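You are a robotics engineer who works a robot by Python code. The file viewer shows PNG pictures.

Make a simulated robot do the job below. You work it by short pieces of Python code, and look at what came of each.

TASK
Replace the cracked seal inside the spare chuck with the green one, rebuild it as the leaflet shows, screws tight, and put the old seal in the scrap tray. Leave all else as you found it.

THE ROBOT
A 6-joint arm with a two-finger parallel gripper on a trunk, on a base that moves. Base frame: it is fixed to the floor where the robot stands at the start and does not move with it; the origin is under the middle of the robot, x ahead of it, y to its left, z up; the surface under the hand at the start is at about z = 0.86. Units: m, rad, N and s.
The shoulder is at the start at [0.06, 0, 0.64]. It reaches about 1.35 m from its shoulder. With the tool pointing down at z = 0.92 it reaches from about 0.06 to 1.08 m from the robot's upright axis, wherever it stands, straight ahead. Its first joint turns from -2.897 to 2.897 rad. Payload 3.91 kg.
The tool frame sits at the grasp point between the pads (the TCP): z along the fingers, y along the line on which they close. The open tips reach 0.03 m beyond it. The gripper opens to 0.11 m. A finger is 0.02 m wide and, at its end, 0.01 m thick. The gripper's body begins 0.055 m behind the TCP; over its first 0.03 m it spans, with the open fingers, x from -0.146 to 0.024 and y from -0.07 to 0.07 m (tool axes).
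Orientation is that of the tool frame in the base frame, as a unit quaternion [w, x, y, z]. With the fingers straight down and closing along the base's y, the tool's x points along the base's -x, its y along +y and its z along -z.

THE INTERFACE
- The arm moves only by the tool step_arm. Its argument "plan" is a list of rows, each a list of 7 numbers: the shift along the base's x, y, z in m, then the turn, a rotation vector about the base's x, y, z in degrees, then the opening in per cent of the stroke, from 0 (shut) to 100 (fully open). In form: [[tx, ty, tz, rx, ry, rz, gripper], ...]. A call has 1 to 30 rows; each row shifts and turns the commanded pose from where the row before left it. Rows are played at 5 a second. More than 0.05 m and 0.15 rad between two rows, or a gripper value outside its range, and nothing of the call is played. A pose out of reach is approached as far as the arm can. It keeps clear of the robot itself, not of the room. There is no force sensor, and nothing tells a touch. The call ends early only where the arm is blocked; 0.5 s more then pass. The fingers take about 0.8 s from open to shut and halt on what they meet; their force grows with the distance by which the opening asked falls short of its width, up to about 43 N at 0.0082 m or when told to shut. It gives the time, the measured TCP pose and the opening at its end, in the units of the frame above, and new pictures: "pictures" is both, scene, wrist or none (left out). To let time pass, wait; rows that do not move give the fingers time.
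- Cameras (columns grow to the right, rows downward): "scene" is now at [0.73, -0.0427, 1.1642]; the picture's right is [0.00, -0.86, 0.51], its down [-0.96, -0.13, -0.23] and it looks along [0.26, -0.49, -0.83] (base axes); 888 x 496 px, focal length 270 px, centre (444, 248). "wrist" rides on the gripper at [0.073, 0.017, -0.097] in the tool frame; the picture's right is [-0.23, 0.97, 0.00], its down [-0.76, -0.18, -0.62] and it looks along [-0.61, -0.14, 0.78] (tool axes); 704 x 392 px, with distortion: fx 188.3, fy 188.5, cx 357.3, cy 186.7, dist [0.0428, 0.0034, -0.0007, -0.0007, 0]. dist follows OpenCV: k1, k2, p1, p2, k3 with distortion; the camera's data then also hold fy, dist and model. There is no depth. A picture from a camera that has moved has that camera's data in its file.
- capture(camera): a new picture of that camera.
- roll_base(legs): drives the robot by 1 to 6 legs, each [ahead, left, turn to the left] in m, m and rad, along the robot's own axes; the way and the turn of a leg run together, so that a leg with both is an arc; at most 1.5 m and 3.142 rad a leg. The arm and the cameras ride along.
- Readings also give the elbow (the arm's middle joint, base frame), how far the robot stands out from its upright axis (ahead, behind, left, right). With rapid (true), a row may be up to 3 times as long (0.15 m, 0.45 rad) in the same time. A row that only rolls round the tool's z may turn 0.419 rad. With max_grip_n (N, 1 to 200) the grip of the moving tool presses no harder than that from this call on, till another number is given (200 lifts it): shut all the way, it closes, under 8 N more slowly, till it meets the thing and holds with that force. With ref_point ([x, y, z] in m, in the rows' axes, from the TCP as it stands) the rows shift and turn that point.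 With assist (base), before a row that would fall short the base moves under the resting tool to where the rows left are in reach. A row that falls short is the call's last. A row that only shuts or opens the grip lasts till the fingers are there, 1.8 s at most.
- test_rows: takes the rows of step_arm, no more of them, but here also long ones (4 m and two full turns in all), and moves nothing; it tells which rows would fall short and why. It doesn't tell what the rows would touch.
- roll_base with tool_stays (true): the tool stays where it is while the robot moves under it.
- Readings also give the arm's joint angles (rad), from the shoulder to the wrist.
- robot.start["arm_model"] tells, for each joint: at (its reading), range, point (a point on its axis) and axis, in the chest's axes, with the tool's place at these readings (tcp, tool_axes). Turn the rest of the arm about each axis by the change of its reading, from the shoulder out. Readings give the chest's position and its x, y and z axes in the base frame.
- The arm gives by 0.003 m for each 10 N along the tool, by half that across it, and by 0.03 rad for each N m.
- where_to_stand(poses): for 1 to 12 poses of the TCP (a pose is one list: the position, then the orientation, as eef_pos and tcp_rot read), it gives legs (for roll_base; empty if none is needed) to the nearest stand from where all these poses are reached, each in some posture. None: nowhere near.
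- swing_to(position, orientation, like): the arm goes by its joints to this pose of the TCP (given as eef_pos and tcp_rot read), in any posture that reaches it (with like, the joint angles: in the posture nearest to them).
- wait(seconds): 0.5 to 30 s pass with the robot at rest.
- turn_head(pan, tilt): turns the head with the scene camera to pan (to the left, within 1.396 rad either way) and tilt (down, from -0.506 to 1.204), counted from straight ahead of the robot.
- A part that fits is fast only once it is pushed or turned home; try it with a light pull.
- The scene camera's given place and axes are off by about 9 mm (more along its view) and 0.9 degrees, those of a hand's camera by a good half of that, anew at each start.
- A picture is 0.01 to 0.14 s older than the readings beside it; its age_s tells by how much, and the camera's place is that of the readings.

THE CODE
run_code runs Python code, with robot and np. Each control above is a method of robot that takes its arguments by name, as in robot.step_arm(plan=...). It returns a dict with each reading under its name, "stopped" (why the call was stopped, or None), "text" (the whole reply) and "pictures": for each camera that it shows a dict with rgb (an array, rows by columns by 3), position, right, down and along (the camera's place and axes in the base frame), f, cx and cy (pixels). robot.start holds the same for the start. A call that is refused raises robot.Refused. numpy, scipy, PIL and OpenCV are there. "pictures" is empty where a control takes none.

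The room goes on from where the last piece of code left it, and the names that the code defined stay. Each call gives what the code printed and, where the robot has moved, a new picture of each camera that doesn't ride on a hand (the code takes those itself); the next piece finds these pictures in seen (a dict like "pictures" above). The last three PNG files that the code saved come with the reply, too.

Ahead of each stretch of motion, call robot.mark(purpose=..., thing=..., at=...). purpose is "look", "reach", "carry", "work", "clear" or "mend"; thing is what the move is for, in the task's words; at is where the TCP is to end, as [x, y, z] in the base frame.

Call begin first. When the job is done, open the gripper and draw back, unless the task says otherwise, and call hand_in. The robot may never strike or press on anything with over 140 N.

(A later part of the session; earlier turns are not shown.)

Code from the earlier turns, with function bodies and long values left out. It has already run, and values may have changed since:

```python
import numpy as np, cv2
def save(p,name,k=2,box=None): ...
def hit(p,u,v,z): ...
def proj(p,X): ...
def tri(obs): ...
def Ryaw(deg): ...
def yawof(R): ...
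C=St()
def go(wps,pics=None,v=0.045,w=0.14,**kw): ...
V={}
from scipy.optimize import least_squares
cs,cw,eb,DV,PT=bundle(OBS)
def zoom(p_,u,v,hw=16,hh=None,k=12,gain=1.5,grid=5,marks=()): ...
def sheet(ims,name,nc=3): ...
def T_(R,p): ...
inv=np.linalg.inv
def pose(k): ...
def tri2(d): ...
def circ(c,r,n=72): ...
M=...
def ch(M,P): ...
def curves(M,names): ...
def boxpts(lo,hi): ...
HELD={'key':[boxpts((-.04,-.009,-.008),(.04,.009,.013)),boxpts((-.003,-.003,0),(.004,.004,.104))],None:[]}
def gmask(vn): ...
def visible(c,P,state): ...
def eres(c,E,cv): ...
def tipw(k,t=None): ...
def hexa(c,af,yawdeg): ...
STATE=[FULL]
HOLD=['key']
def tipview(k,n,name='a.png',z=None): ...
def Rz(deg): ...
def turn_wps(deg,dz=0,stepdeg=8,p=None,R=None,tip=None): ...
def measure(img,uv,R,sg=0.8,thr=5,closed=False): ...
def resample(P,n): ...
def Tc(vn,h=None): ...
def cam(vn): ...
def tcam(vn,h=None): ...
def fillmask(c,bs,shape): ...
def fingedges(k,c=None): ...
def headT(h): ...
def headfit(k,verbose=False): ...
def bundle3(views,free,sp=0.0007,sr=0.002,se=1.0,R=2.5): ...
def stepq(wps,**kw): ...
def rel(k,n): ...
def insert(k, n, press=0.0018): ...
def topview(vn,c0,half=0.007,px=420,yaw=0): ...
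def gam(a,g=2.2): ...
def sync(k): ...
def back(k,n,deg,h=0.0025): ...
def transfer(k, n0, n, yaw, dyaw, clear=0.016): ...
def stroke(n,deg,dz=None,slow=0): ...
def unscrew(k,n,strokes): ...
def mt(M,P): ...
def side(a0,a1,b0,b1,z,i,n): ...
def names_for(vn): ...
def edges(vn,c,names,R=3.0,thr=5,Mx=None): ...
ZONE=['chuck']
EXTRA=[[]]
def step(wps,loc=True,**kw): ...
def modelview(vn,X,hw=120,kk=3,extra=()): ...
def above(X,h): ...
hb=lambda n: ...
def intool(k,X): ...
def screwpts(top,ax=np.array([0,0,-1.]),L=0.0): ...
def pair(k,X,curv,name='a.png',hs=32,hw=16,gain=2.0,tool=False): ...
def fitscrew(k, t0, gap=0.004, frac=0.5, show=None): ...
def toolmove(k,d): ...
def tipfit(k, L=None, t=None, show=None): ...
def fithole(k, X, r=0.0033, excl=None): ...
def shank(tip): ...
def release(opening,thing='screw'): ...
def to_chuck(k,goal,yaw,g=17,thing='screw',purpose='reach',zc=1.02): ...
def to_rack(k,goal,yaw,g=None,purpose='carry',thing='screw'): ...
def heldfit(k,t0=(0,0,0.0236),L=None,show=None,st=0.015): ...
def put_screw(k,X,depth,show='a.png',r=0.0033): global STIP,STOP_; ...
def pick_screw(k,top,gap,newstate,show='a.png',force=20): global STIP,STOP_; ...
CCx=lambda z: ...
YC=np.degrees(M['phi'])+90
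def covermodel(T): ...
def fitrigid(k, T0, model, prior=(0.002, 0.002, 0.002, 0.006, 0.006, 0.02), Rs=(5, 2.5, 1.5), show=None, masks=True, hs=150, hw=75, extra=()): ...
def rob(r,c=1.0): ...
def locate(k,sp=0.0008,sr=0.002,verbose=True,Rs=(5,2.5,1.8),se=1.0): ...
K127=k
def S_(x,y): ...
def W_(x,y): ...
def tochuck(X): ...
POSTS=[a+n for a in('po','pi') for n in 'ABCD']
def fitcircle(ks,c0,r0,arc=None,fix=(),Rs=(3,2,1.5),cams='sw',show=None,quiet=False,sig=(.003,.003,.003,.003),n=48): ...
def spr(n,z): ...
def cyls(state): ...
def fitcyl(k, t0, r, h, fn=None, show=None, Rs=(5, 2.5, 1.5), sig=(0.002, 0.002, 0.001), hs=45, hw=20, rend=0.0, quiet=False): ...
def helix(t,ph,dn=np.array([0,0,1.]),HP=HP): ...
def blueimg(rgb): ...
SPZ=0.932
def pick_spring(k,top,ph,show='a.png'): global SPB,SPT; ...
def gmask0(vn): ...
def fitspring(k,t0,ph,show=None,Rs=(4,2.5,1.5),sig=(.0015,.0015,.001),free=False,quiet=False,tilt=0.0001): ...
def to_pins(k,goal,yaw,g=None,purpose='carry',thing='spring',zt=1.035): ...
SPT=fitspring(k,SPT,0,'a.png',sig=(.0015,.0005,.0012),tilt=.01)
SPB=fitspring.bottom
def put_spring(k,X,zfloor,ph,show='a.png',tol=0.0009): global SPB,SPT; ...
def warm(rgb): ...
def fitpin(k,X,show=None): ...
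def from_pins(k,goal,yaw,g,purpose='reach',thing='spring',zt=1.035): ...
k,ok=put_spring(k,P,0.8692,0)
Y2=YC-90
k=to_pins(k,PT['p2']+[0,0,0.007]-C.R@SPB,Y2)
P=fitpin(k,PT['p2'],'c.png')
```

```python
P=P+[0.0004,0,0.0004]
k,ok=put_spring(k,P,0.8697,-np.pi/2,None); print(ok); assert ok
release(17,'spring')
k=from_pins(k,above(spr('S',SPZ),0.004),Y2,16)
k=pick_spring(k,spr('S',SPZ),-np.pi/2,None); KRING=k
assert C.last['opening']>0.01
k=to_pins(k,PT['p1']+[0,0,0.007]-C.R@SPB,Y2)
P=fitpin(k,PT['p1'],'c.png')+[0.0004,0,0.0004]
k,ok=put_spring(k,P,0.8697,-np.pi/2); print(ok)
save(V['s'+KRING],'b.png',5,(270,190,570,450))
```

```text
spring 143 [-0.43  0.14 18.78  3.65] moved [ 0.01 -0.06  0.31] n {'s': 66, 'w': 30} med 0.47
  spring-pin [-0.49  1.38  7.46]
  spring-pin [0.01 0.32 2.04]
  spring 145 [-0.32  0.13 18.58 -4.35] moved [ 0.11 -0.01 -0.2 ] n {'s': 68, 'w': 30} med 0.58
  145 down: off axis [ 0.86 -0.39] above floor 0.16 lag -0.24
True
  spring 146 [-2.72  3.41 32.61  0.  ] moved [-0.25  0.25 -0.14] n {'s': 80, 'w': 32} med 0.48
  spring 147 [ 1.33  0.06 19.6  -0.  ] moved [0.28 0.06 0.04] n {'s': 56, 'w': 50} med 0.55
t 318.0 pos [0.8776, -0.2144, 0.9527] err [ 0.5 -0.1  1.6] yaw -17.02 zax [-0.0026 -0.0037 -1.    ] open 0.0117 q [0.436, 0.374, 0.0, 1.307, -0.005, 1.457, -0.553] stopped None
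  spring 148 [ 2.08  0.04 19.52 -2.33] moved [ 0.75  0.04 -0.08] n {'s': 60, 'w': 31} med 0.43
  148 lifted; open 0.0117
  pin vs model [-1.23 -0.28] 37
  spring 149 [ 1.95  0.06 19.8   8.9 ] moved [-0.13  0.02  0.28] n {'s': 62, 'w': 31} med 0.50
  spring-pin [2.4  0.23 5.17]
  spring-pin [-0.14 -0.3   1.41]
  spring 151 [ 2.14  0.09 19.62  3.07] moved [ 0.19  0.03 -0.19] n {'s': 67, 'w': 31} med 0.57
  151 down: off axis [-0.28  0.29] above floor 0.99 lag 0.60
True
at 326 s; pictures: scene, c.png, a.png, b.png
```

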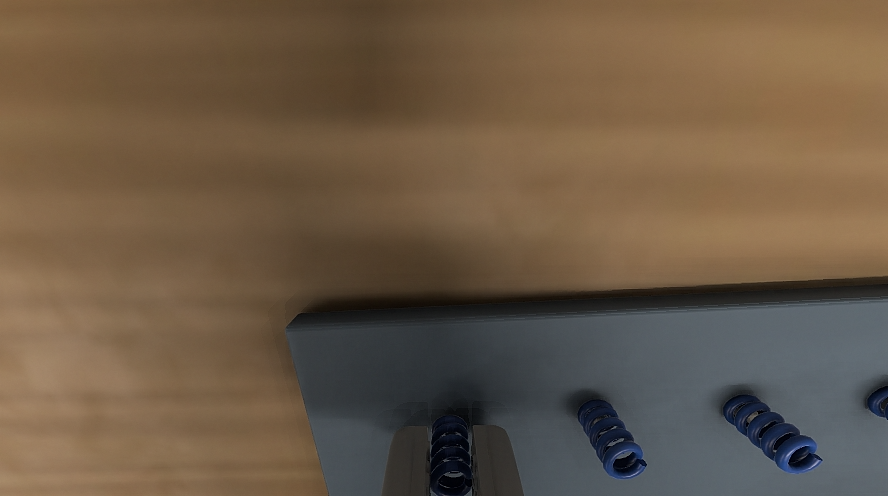

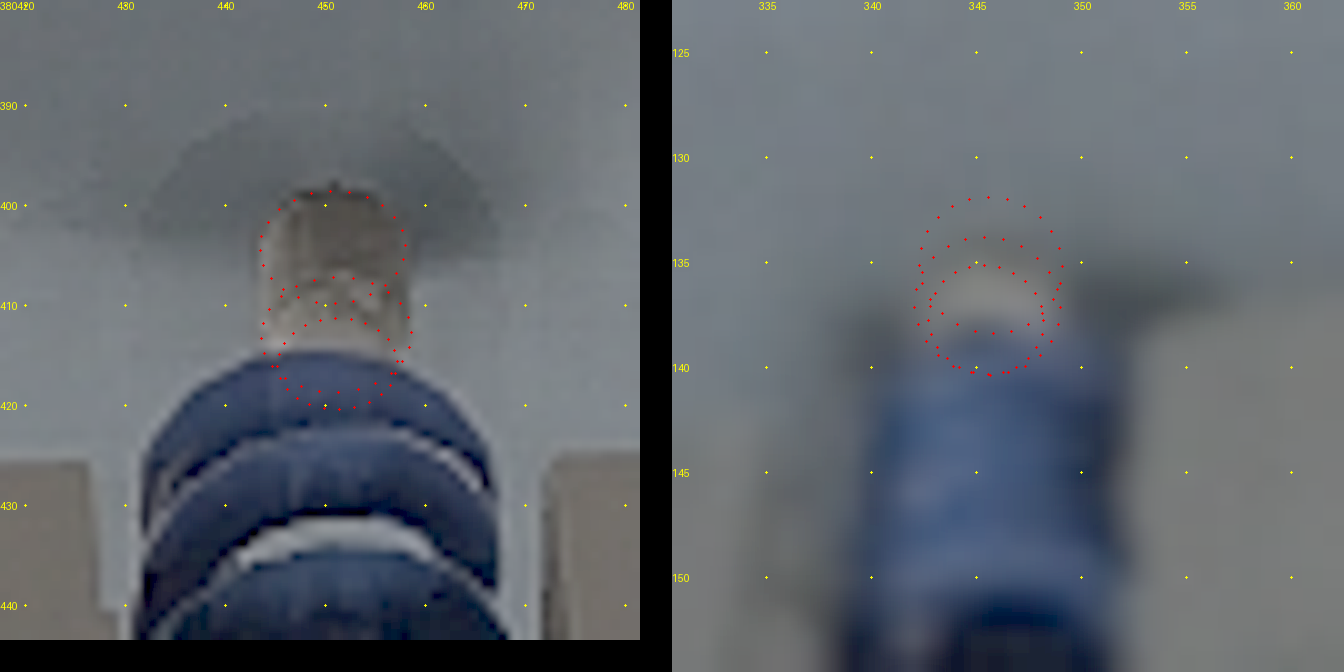

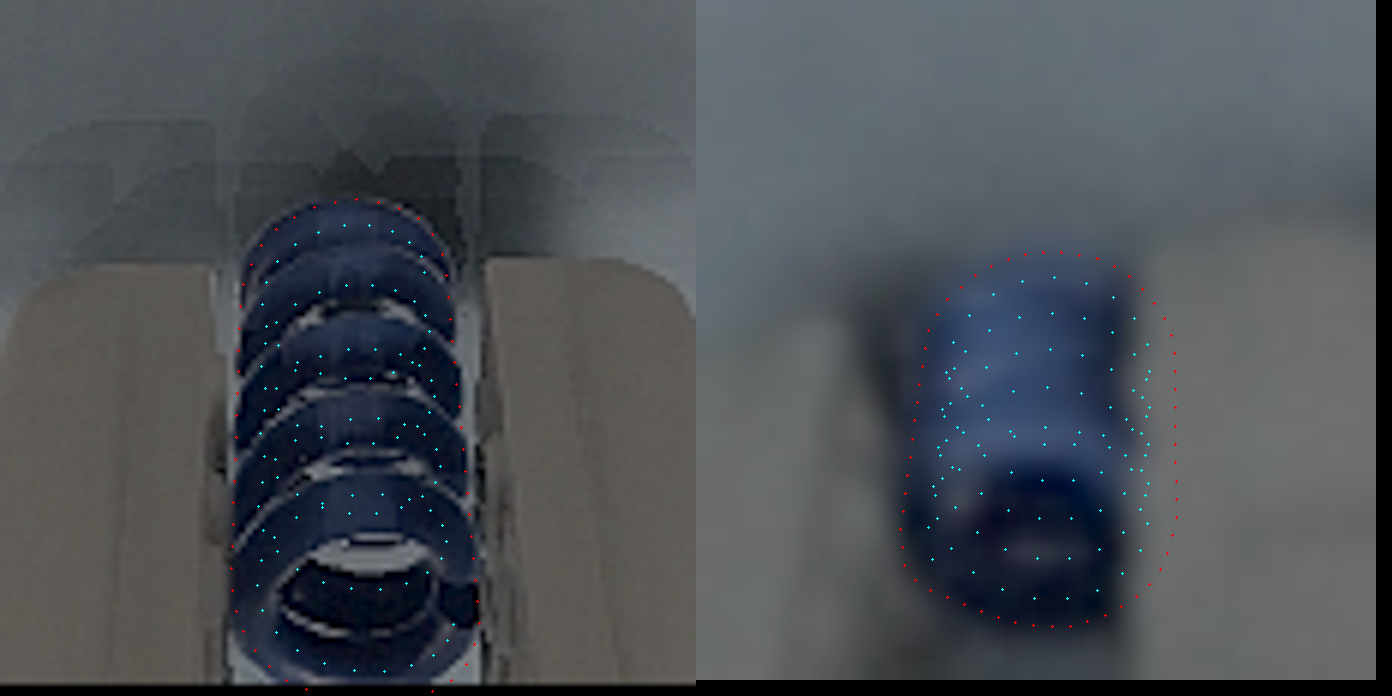

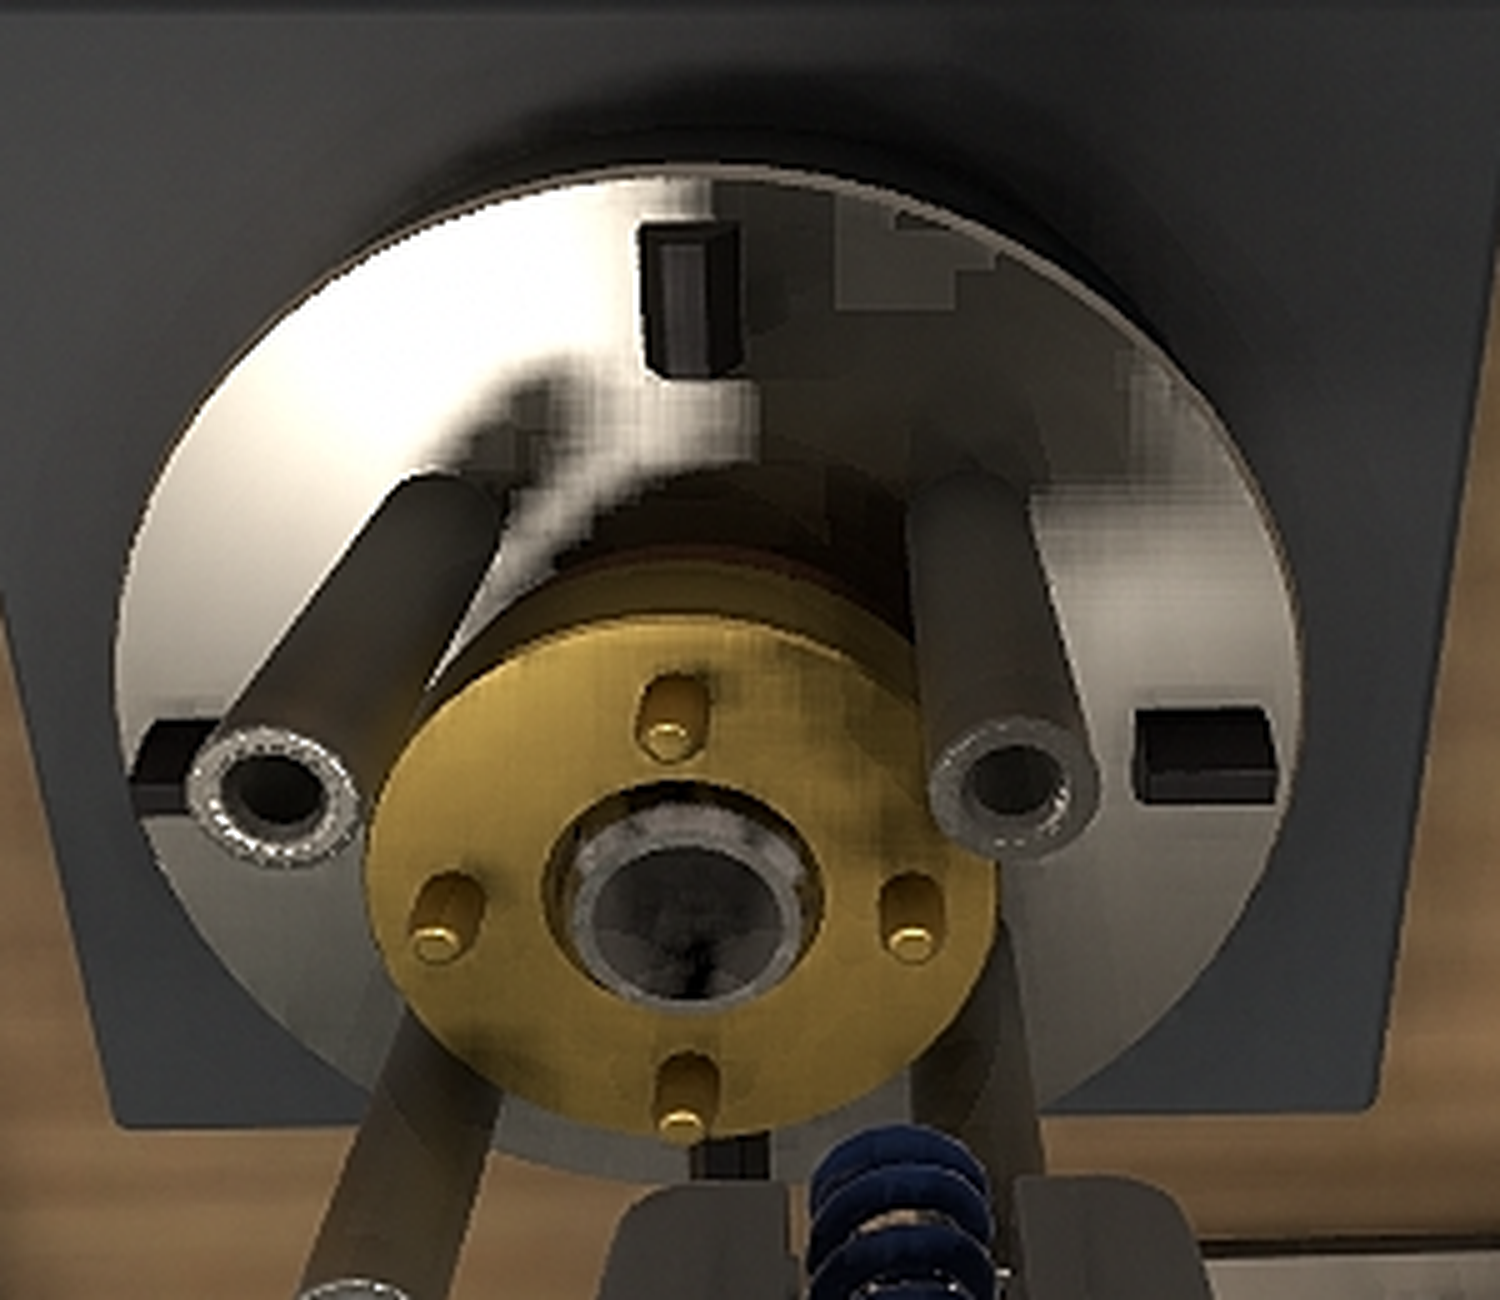

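```python
kr=KRING; c=cam('s'+kr)
ringT=fitcircle([kr,'142'],CCx(0.9125),.028); ringI=fitcircle([kr,'142'],CCx(0.913),.0125); hubO=fitcircle([kr],CCx(0.9155),.0095)
for z in(0.898,0.900,0.902,0.904,0.906,0.912): print(z,np.round(proj(c,ch(M,[0.028,0,z])),1))
a=zoom(V['s'+kr],409,305,40,25,12,2.5,5)
# green seal
b=zoom(V['s125'],213,50,100,50,5,1.5,10); b2=zoom(V['s6'],266,372,30,30,10,1.5,5); b3=zoom(V['s1'],92,254,40,35,9,1.5,5)
sheet([a,b,b2,b3],'a.png',2)
```

```text
circle [4.000e-01 3.000e-01 9.129e+02] [ 0.883  -0.1953  0.9129] r 27.86 med 0.24 n 120
  circle [4.000e-01 4.000e-01 9.134e+02] [ 0.883  -0.1951  0.9134] r 12.35 med 0.21 n 154
  circle [5.000e-01 1.000e-01 9.145e+02] [ 0.883  -0.1955  0.9145] r 9.83 med 0.21 n 57
0.898 [408.8 295.9]
0.9 [408.3 298. ]
0.902 [407.8 300.2]
0.904 [407.3 302.4]
0.906 [406.8 304.7]
0.912 [405.2 312.1]
at 326 s; pictures: a.png
```

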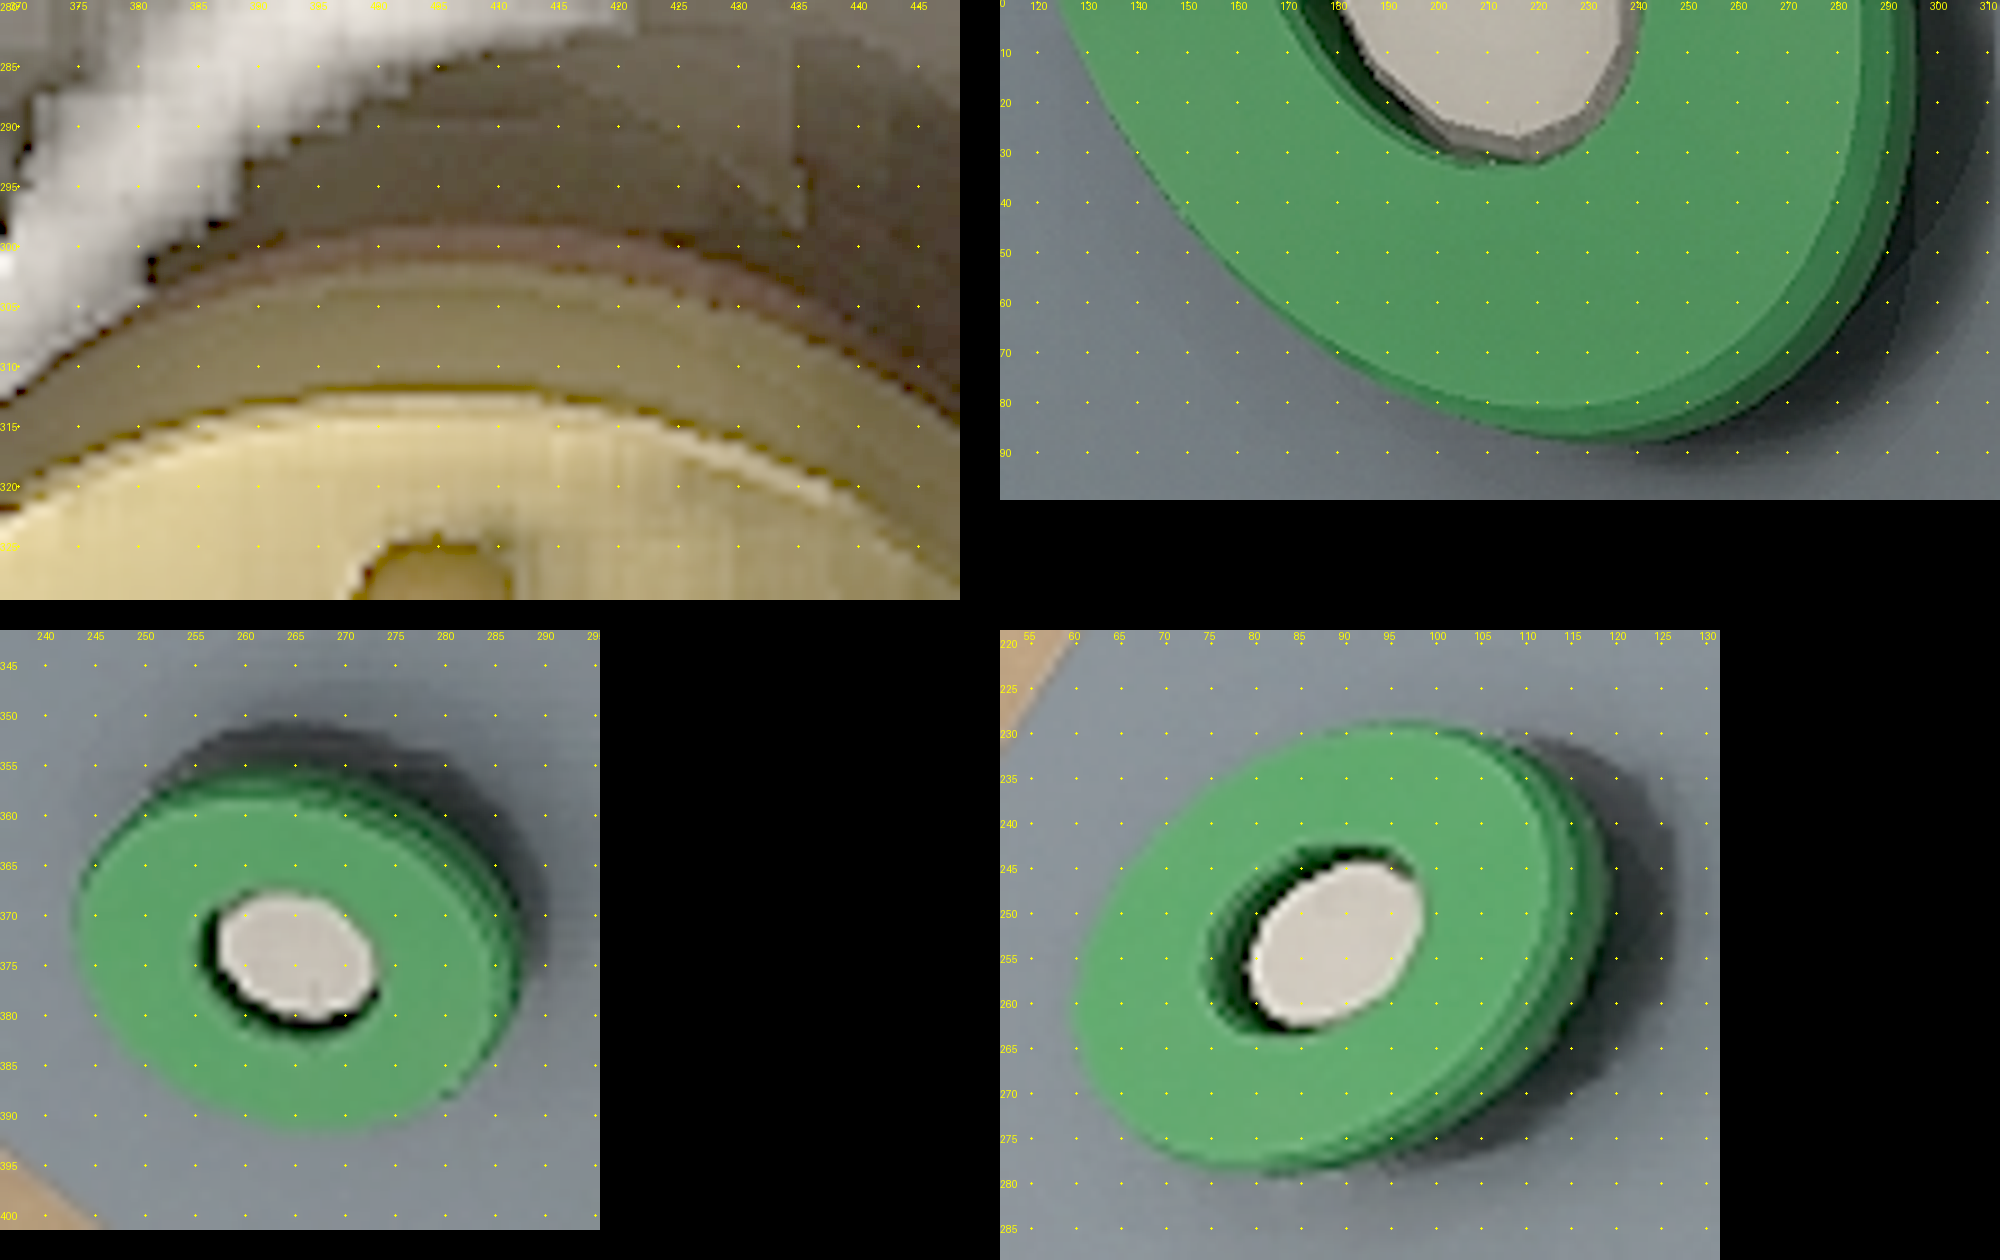

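```python
RZ=0.9133
def ringmodel(T):
    cv=[circ([0,0,-0.0004],0.02786,72),circ([0,0,0],0.01235,40)]
    return [(T[:3,:3]@P.T).T+T[:3,3] for P in cv]
TRING=T_(Rz(np.degrees(M['phi'])),CCx(RZ))
release(17,'spring'); STATE[0]=('ring',)
sync(k); y0=Y2; ZONE[0]='chuck'; EXTRA[0]=POSTS; goal=above(CCx(RZ),0.010); p=C.p
robot.mark(purpose='reach',thing='brass ring',at=goal.tolist())
k=step([(p+[0,0,0.022],None,17,0.011),([p[0]-.004,p[1]-0.025,0.985],None,30),([0.935,0.09,1.035],None,50),([0.92,-0.06,1.035],None,59),([goal[0]+.003,goal[1]+0.02,1.0],Ryaw(Y2),59),(goal+[0,0,0.025],None,59),(goal,None,59,0.013),(None,None,None),(None,None,None)])
T=fitrigid(k,inv(pose(k))@TRING,ringmodel,prior=(.001,.001,.001,.003,.003,1e-4),Rs=(3,2,1.5),show='a.png',hs=110,hw=50)
```

```text
t 331.3 pos [0.881, -0.1963, 0.9531] err [-1.6 -0.9  0.2] yaw -16.91 zax [-3.e-04 -2.e-03 -1.e+00] open 0.0655 q [0.422, 0.353, 0.0, 1.333, 0.0, 1.449, -0.539] stopped None
pose 152 [ 0.8818 -0.196   0.9528] vs read [ 0.7  0.1 -0.5 -0.   1.7 -0.3] vs cmd [-0.8 -0.6 -0.1] [-0.4  1.4  7.1] med 0.24 n 422
  fit 152 [ 0.3  0.7 -0.4 -0.   2.3  0. ] med 0.24 n 209 at [-0.92  1.58 39.83]
at 331 s; pictures: scene, a.png
```

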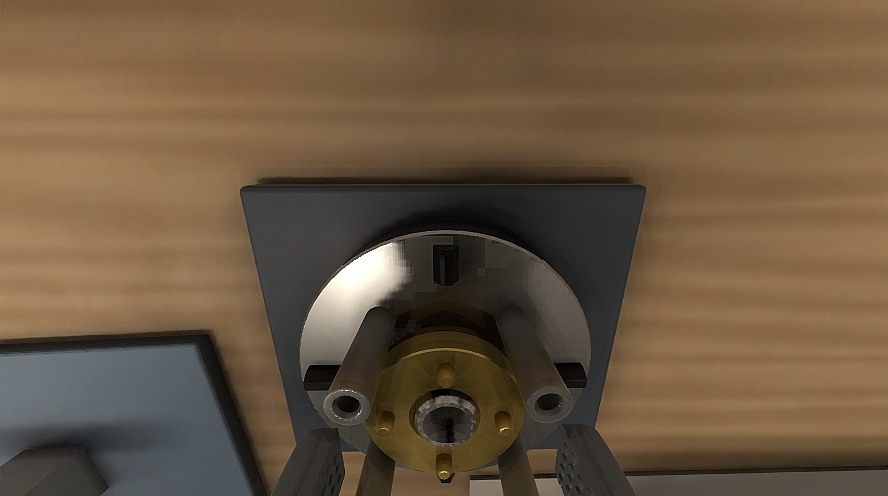

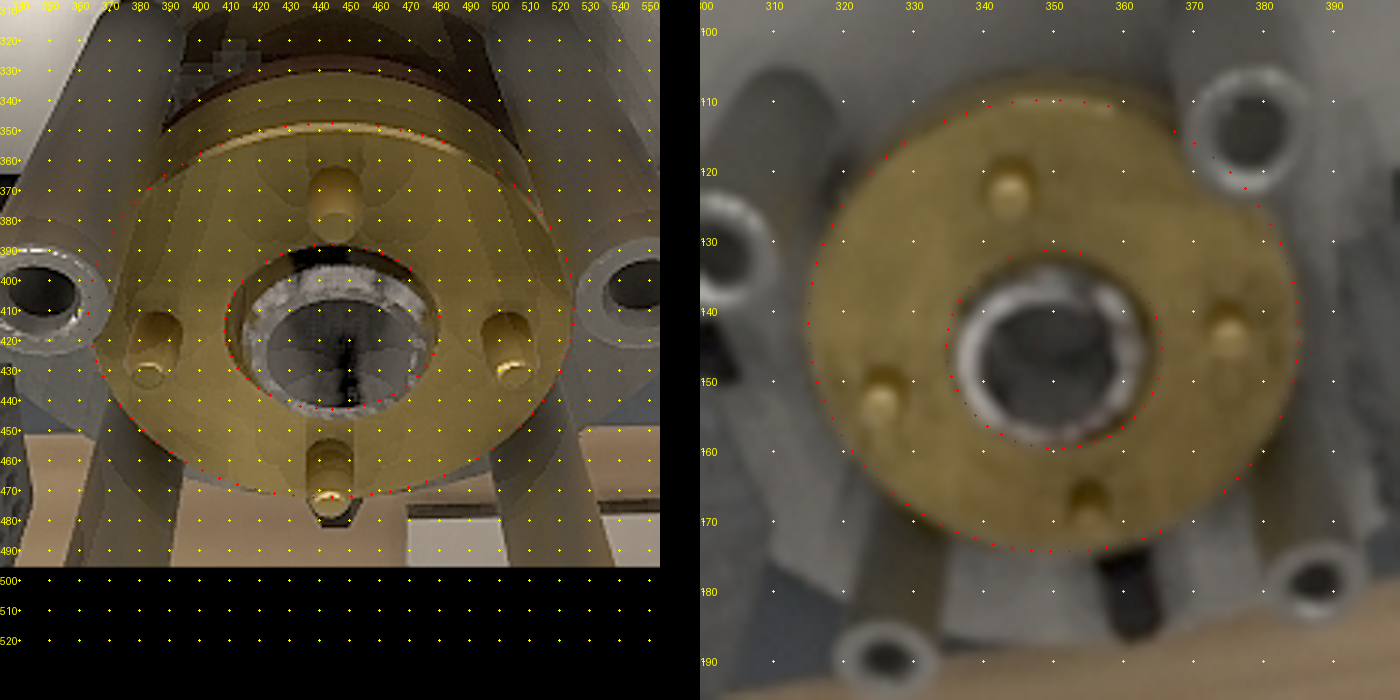

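```python
HELD['ring']=[np.vstack([circ([0,0,0.016],.029,16),circ([0,0,0.033],.029,16)])]
def fitheld(k,T0,model,**kw):
    hd=V['s'+k]['held']; V['s'+k]['held']=V['w'+k]['held']=None; T=fitrigid(k,T0,model,**kw); V['s'+k]['held']=V['w'+k]['held']=hd; return T
RP=dict(prior=(.001,.001,.001,.004,.004,1e-4),Rs=(4,2,1.5),hs=110,hw=50)
sync(k); C.R=Rz(0.4)@C.R; dT=inv(inv(pose(k))@TRING)@T
k=step([(toolmove(k,T[:3,3]-[0,0,0.0222]),Ryaw(Y2),57,0.006),(None,None,None)])
T=fitrigid(k,inv(pose(k))@TRING@dT,ringmodel,**RP)
assert abs(T[2,3]-0.0222)<0.0012 and abs(T[1,3])<0.0015
go([(None,None,0)],max_grip_n=25); HOLD[0]='ring'; STATE[0]=()
robot.mark(purpose='carry',thing='brass ring',at=(C.p+[0,0,0.035]).tolist())
k=step([(C.p+[0,0,0.014],None,None,0.0035),(C.p+[0,0,0.036],None,None,0.008)])
T[1,3]=0; TRH=fitheld(k,T,ringmodel,show='a.png',**RP)
```

```text
t 332.3 pos [0.8835, -0.1956, 0.9357] err [ 0.4 -0.8  0.6] yaw -17.25 zax [-0.0017  0.0023 -1.    ] open 0.0627 q [0.419, 0.354, 0.0, 1.361, 0.002, 1.422, -0.529] stopped None
pose 153 [ 0.8829 -0.1945  0.9359] vs read [ 0.2  0.5 -0.2 -0.1  1.3 -0.8] vs cmd [-0.2  0.3  0.7] [ 2.4  2.2 -1. ] med 0.21 n 328
  fit 153 [-0.2  0.   0.   0.3  2.8  0. ] med 0.22 n 153 at [-0.17 -0.29 22.9 ]
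t 332.9 pos [0.8833, -0.1959, 0.9362] err [ 0.2 -1.1  1.1] yaw -17.25 zax [-0.0014  0.0043 -1.    ] open 0.0558 q [0.419, 0.356, 0.0, 1.36, 0.002, 1.426, -0.529] stopped None
t 334.7 pos [0.8828, -0.1955, 0.9705] err [-0.3 -0.7 -0.6] yaw -17.25 zax [-0.0014  0.0043 -1.    ] open 0.0552 q [0.421, 0.354, 0.0, 1.299, 0.002, 1.489, -0.529] stopped None
pose 154 [ 0.8829 -0.1952  0.9711] vs read [ 0.5  0.3  0.3  0.4  1.2 -1.1] vs cmd [-0.3 -0.4  0. ] [ 4.5  2.5 -1.1] med 0.23 n 377
  fit 154 [ 0.2  0.  -0.6 -2.1 -1.4  0. ] med 0.18 n 130 at [-0.37  0.05 23.53]
at 335 s; pictures: scene, a.png
```

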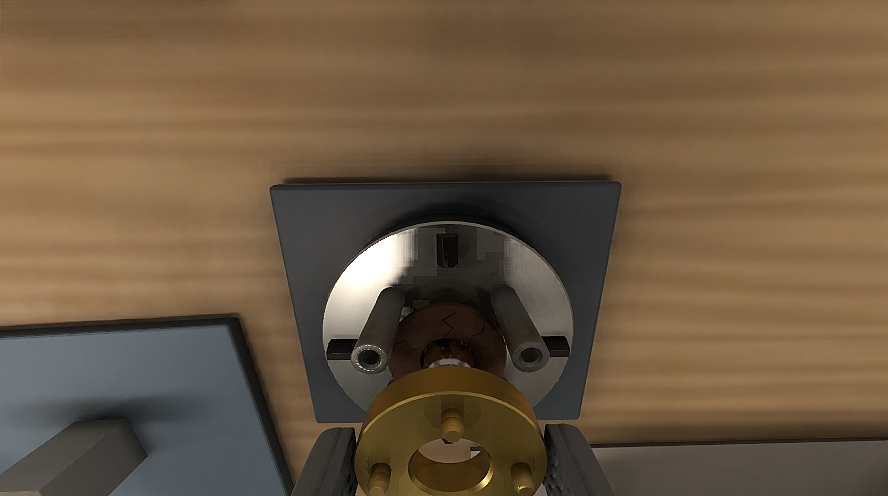

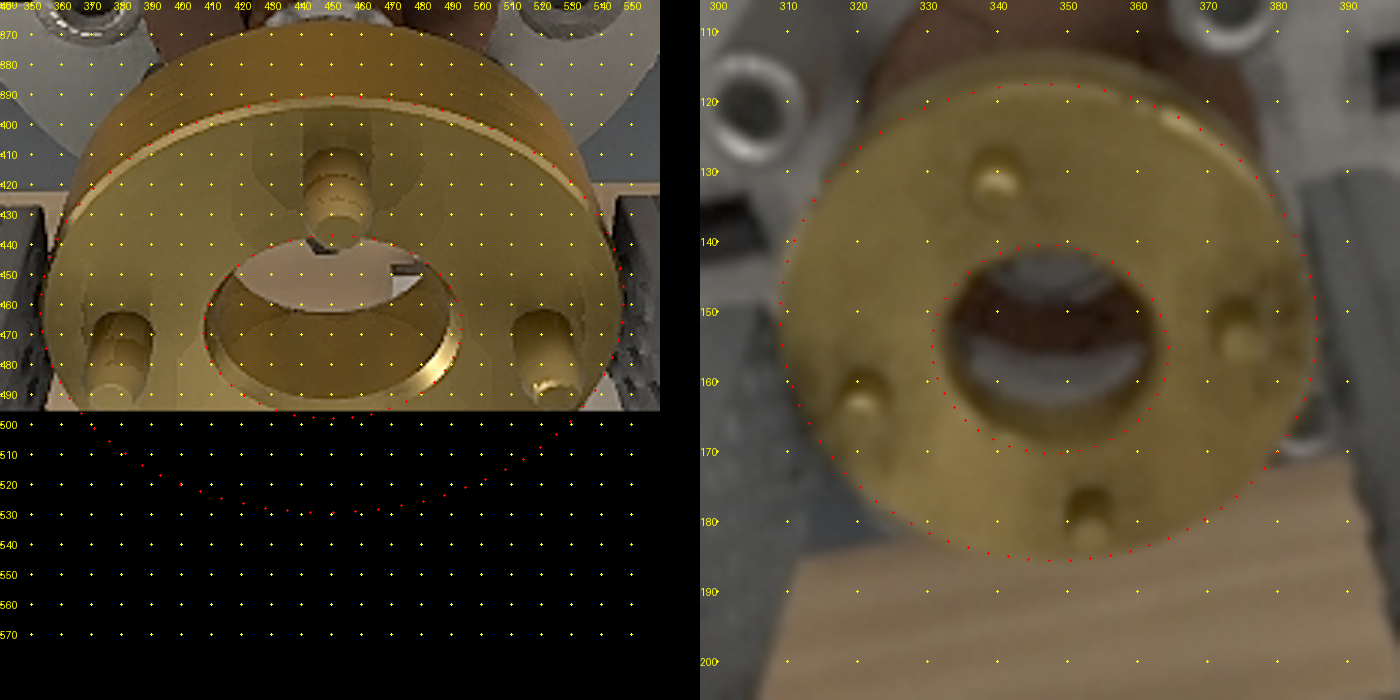

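```python
pg=fitcircle(['138'],PT['peg'],.0095,fix=(2,),Rs=(8,4,2),cams='s'); print(PT['peg'])
RB=TRH[:3,3]+[0,0,0.010]; sync(k); PEG=np.array([*(pg[:2]+PT['peg'][:2])/2,0.8745]); ZONE[0]='mat'; EXTRA[0]=[]
goal=PEG+[0,0,0.03]-C.R@RB; p=C.p; robot.mark(purpose='carry',thing='brass ring',at=(goal-[0,0,.035]).tolist())
k=step([([p[0]+.003,p[1]+0.02,1.0],None,None),([0.915,-0.06,1.04],None,None),([0.925,0.10,1.04],None,None),([0.905,0.28,0.99],None,None),(goal+[0,0,0.012],None,None),(goal,None,None),(None,None,None),(None,None,None)])
TRH=fitheld(k,TRH,ringmodel,**RP); RB=TRH[:3,3]+[0,0,0.010]
pair(k,PEG,[circ(PEG,.0095),circ(PEG-[0,0,.005],.0105),circ(tipw(k,RB),.0115)],'a.png',60,30,1.5); print(np.round((tipw(k,RB)-PEG)*1000,2))
```

```text
circle [-150.1  526.8  874. ] [0.8963 0.3522 0.874 ] r 10.03 med 0.34 n 51
[0.89473813 0.35247696 0.87398981]
t 339.2 pos [0.8947, 0.3522, 0.939] err [-0.4 -0.2  1. ] yaw -17.25 zax [-0.0037  0.0026 -1.    ] open 0.0552 q [-0.328, -0.059, 0.0, 1.878, 0.003, 1.323, 0.218] stopped None
pose 155 [0.8955 0.3523 0.9385] vs read [ 0.6  0.3  0.2 -0.3  0.4  0.2] vs cmd [ 0.4 -0.1  0.5] [ 2.7  3.1 -0.5] med 0.23 n 68
  fit 155 [ 0.  -0.  -0.  -1.4 -0.4 -0. ] med 0.21 n 133 at [-0.41  0.04 23.55]
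[ 0.28 -0.07 30.45]
at 339 s; pictures: scene, a.png
```

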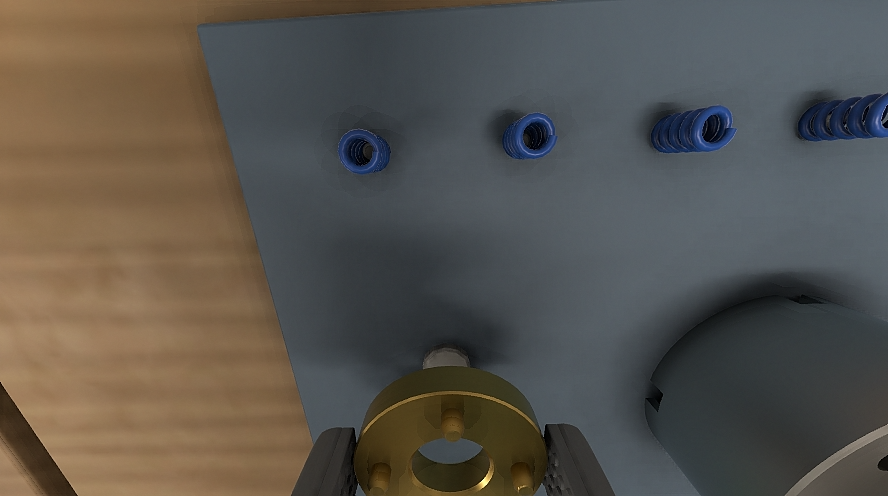

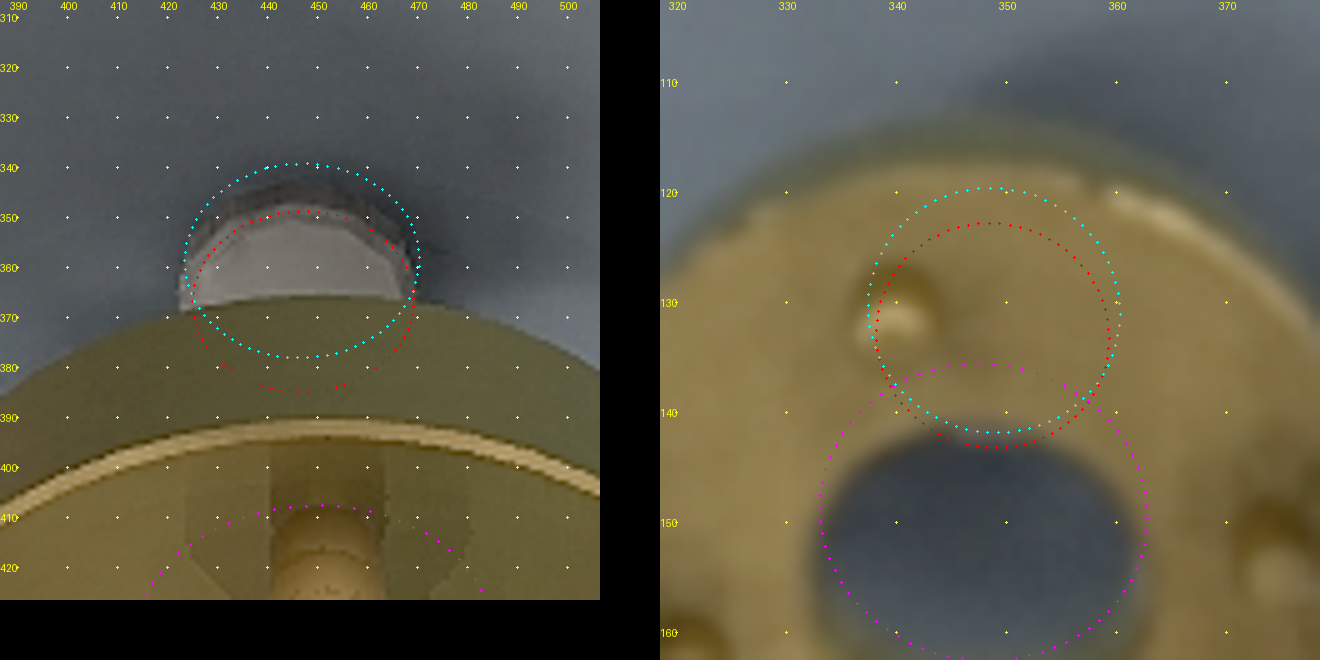

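```python
PEG=PEG+Rz(-14.6)@[-0.0009,0.0004,0]; e=tipw(k,RB)-PEG; sync(k); lat=-np.array([e[0],e[1],0])
k=step([(C.p+lat+[0,0,-e[2]+0.003],None,None,0.014),(C.p+lat+[0,0,-e[2]-0.0048],None,None,0.003),(None,None,None)])
T=fitheld(k,TRH,ringmodel,show='a.png',**RP); RINGP=pose(k)@T; print(np.round(RINGP[:3,3],4),np.round(RINGP[:3,2],4))
```

```text
t 340.8 pos [0.8928, 0.3545, 0.903] err [-1.6  1.5 -0.2] yaw -17.25 zax [-0.0014  0.0043 -1.    ] open 0.0552 q [-0.33, -0.051, 0.0, 1.932, 0.003, 1.258, 0.222] stopped None
pose 156 [0.8938 0.3538 0.9039] vs read [ 0.3  0.4  0.3 -2.2  1.4 -1. ] vs cmd [-0.6  0.9  0.7] [ 1.7  3.1 -1.2] med 0.20 n 55
  fit 156 [ 0.  -0.   0.  -0.6 -2.2 -0. ] med 0.22 n 126 at [-0.43  0.04 23.53]
[0.8942 0.3538 0.8804] [0.0031 0.0041 1.    ]
at 341 s; pictures: scene, a.png
```

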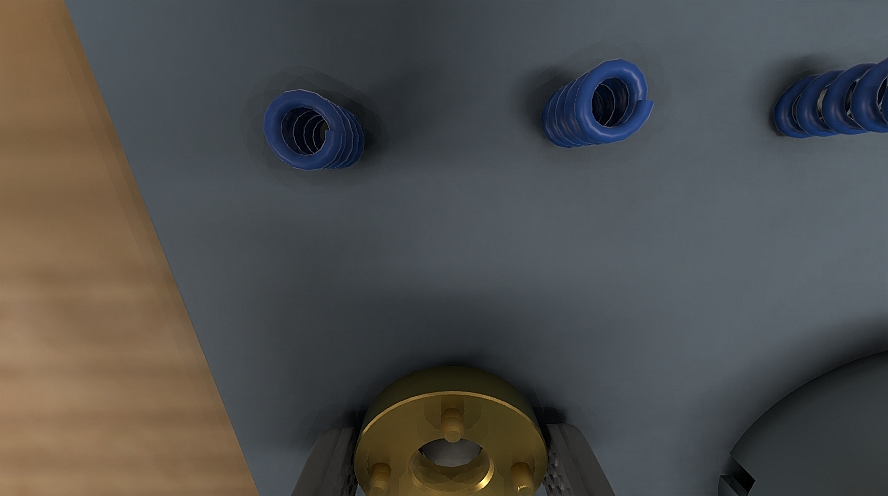

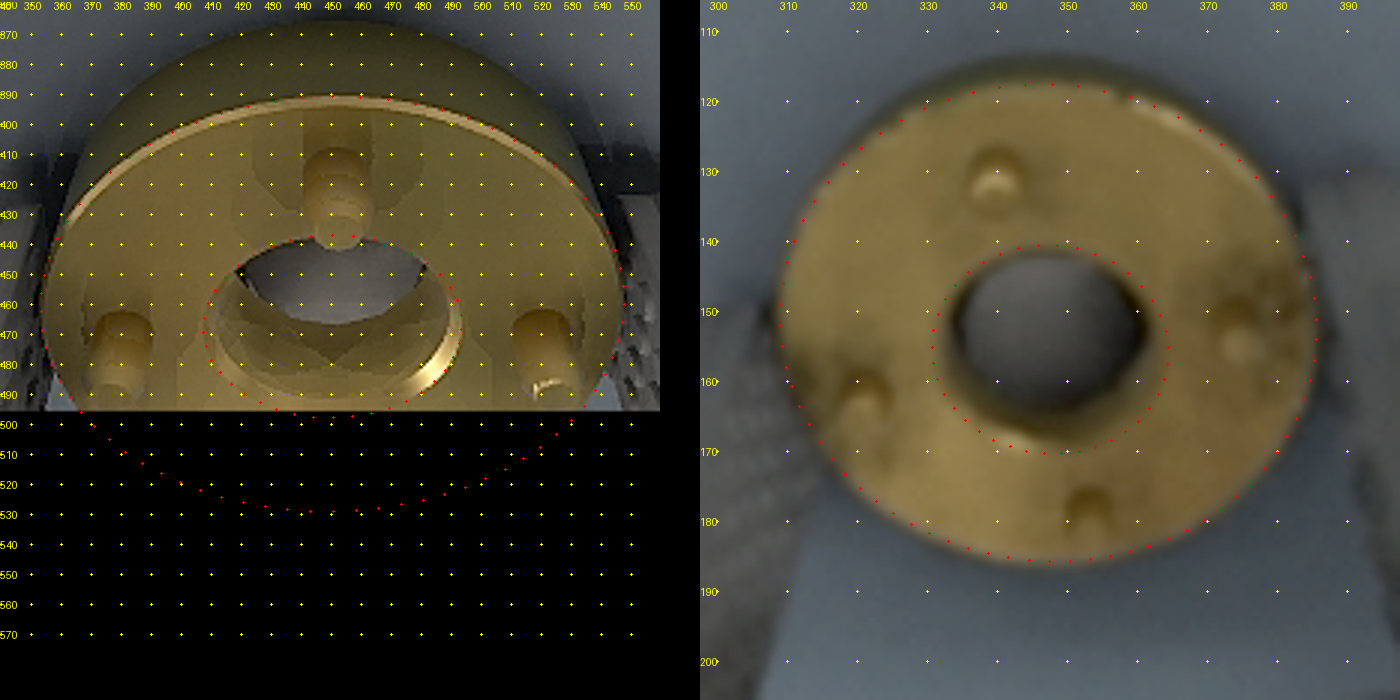

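```python
c=cam('s'+K127)
print('dog inner top',tochuck(hit(c,*S_(638,238),0.897)),'outer foot',tochuck(hit(c,*S_(638,110),0.8907)))
print('dog E',tri([(c,*S_(1000,620)),(cam('s128'),499,362),(cam('s130'),496,346)])[0].round(4),tochuck(tri([(c,*S_(1000,620)),(cam('s128'),499,362),(cam('s130'),496,346)])[0]))
def tomat(X): return np.round(Rz(-np.degrees(M['mphi']))@(np.array(X)-[M['mx'],M['my'],0]),4)
TR={}
for n,d in dict(farR=dict(s11=(80,277),s12=(131,347),s17=(180,403)),nearR=dict(s11=(205,281),s12=(234,346),s17=(273,388)),farL=dict(s11=(133,415),s12=(175,454),s17=(243,491)),nearL=dict(s11=(236,417),s12=(261,452),s17=(313,479))).items():
    X,e=tri2(d); TR[n]=X; print(n,X.round(4),tomat(X),e)
for vn,u,v in[('s7',17,150),('s7',22,450),('s11',60,185),('s11',190,490),('s12',100,250),('s51',800,270),('s51',600,415)]: print('wall foot',tomat(hit(cam(vn),u,v,0.86)))
TRAY=np.mean(list(TR.values()),0); print(TRAY,tomat(TRAY))
save(V['s154'],'a.png',6,(360,270,540,400))
```

```text
dog inner top [-3.00e-01  4.28e+01  8.97e+02] outer foot [-2.000e-01  5.590e+01  8.907e+02]
dog E [ 0.9229 -0.2109  0.8958] [ 43.1  -2.7 895.8]
farR [ 1.1315 -0.1809  0.8945] [ 0.458  -0.1492  0.8945] [0.0003, 0.0014, 0.0015]
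nearR [ 1.0413 -0.1571  0.9029] [ 0.3648 -0.1489  0.9029] [0.0012, 0.0034, 0.0041]
farL [ 1.1706 -0.0626  0.8926] [ 0.466  -0.025   0.8926] [0.0006, 0.0012, 0.0018]
nearL [ 1.0879 -0.0421  0.8963] [ 0.3809 -0.0259  0.8963] [0.0013, 0.0008, 0.0016]
wall foot [0.4921 0.0755 0.86  ]
wall foot [0.4955 0.4771 0.86  ]
wall foot [ 0.4915 -0.2084  0.86  ]
wall foot [0.4894 0.1189 0.86  ]
wall foot [ 0.4927 -0.2264  0.86  ]
wall foot [ 0.4848 -0.0455  0.86  ]
wall foot [ 0.4861 -0.2705  0.86  ]
[ 1.10783388 -0.11068123  0.89657592] [ 0.4174 -0.0873  0.8966]
at 341 s; pictures: a.png
```

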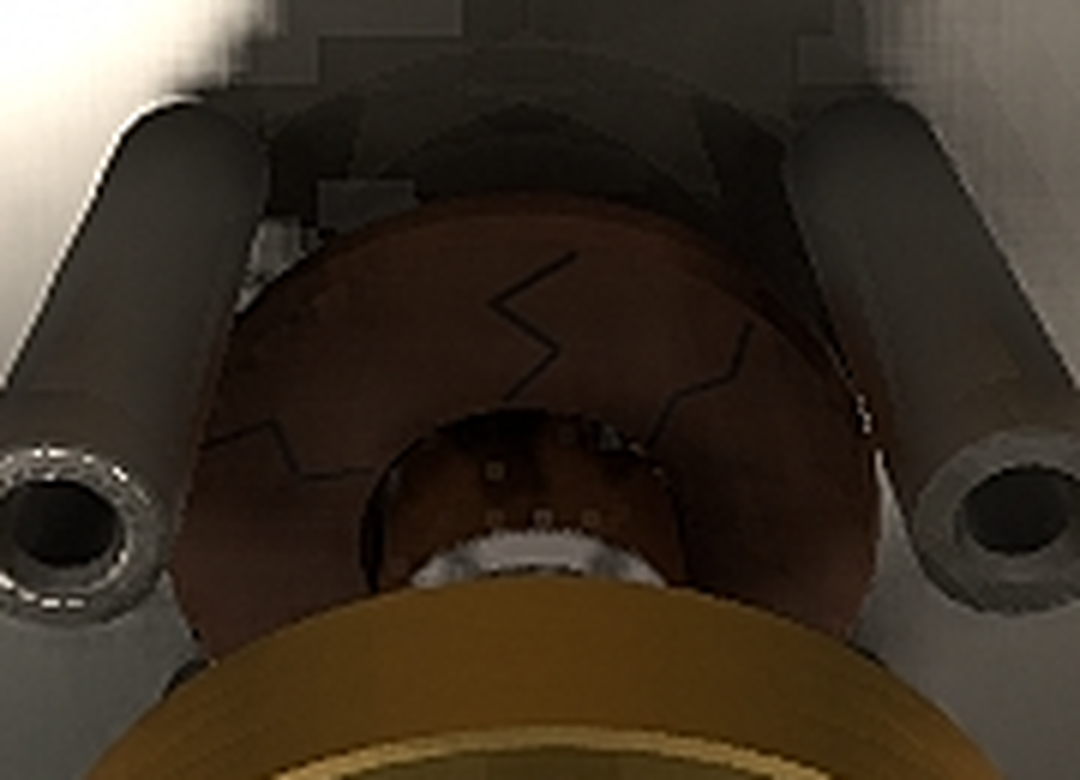

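```python
SZ=0.9032
def sealmodel(T):
    cv=[circ([0,0,-0.0012],0.028,72),circ([0,0,0],0.0125,40)]
    return [(T[:3,:3]@P.T).T+T[:3,3] for P in cv]
release(59,'brass ring'); STATE[0]=()
sync(k); ZONE[0]='chuck'; EXTRA[0]=POSTS; goal=above(CCx(SZ),0.014); p=C.p
robot.mark(purpose='reach',thing='cracked seal',at=goal.tolist())
k=step([(p+[0,0,0.025],None,59,0.013),([0.905,0.30,0.99],Ryaw(-10),59),([0.925,0.10,1.04],Ryaw(25),58),([0.915,-0.06,1.04],Ryaw(58),57),([goal[0]+.003,goal[1]+0.02,1.0],Ryaw(YC),57),(goal+[0,0,0.025],None,57),(goal,None,57,0.013),(None,None,None),(None,None,None)])
TSEAL=T_(np.eye(3),CCx(SZ))
T=fitrigid(k,inv(pose(k))@TSEAL,sealmodel,show='a.png',**RP)
```

```text
t 346.5 pos [0.8824, -0.197, 0.9464] err [-0.2 -1.6 -0.4] yaw 72.50 zax [-0.0016 -0.0012 -1.    ] open 0.0636 q [0.419, 0.354, 0.0, 1.344, -0.002, 1.44, -2.098] stopped None
pose 157 [ 0.8827 -0.1955  0.9464] vs read [ 0.4  1.  -0.3  0.1 -0.1 -1. ] vs cmd [ 0.2 -0.1 -0.4] [-0.9  1.6 -2.9] med 0.26 n 372
  fit 157 [-0.1  0.6  0.3 23.1 54.6 -0. ] med 0.43 n 141 at [-0.66  0.43 42.91]
at 346 s; pictures: scene, a.png
```

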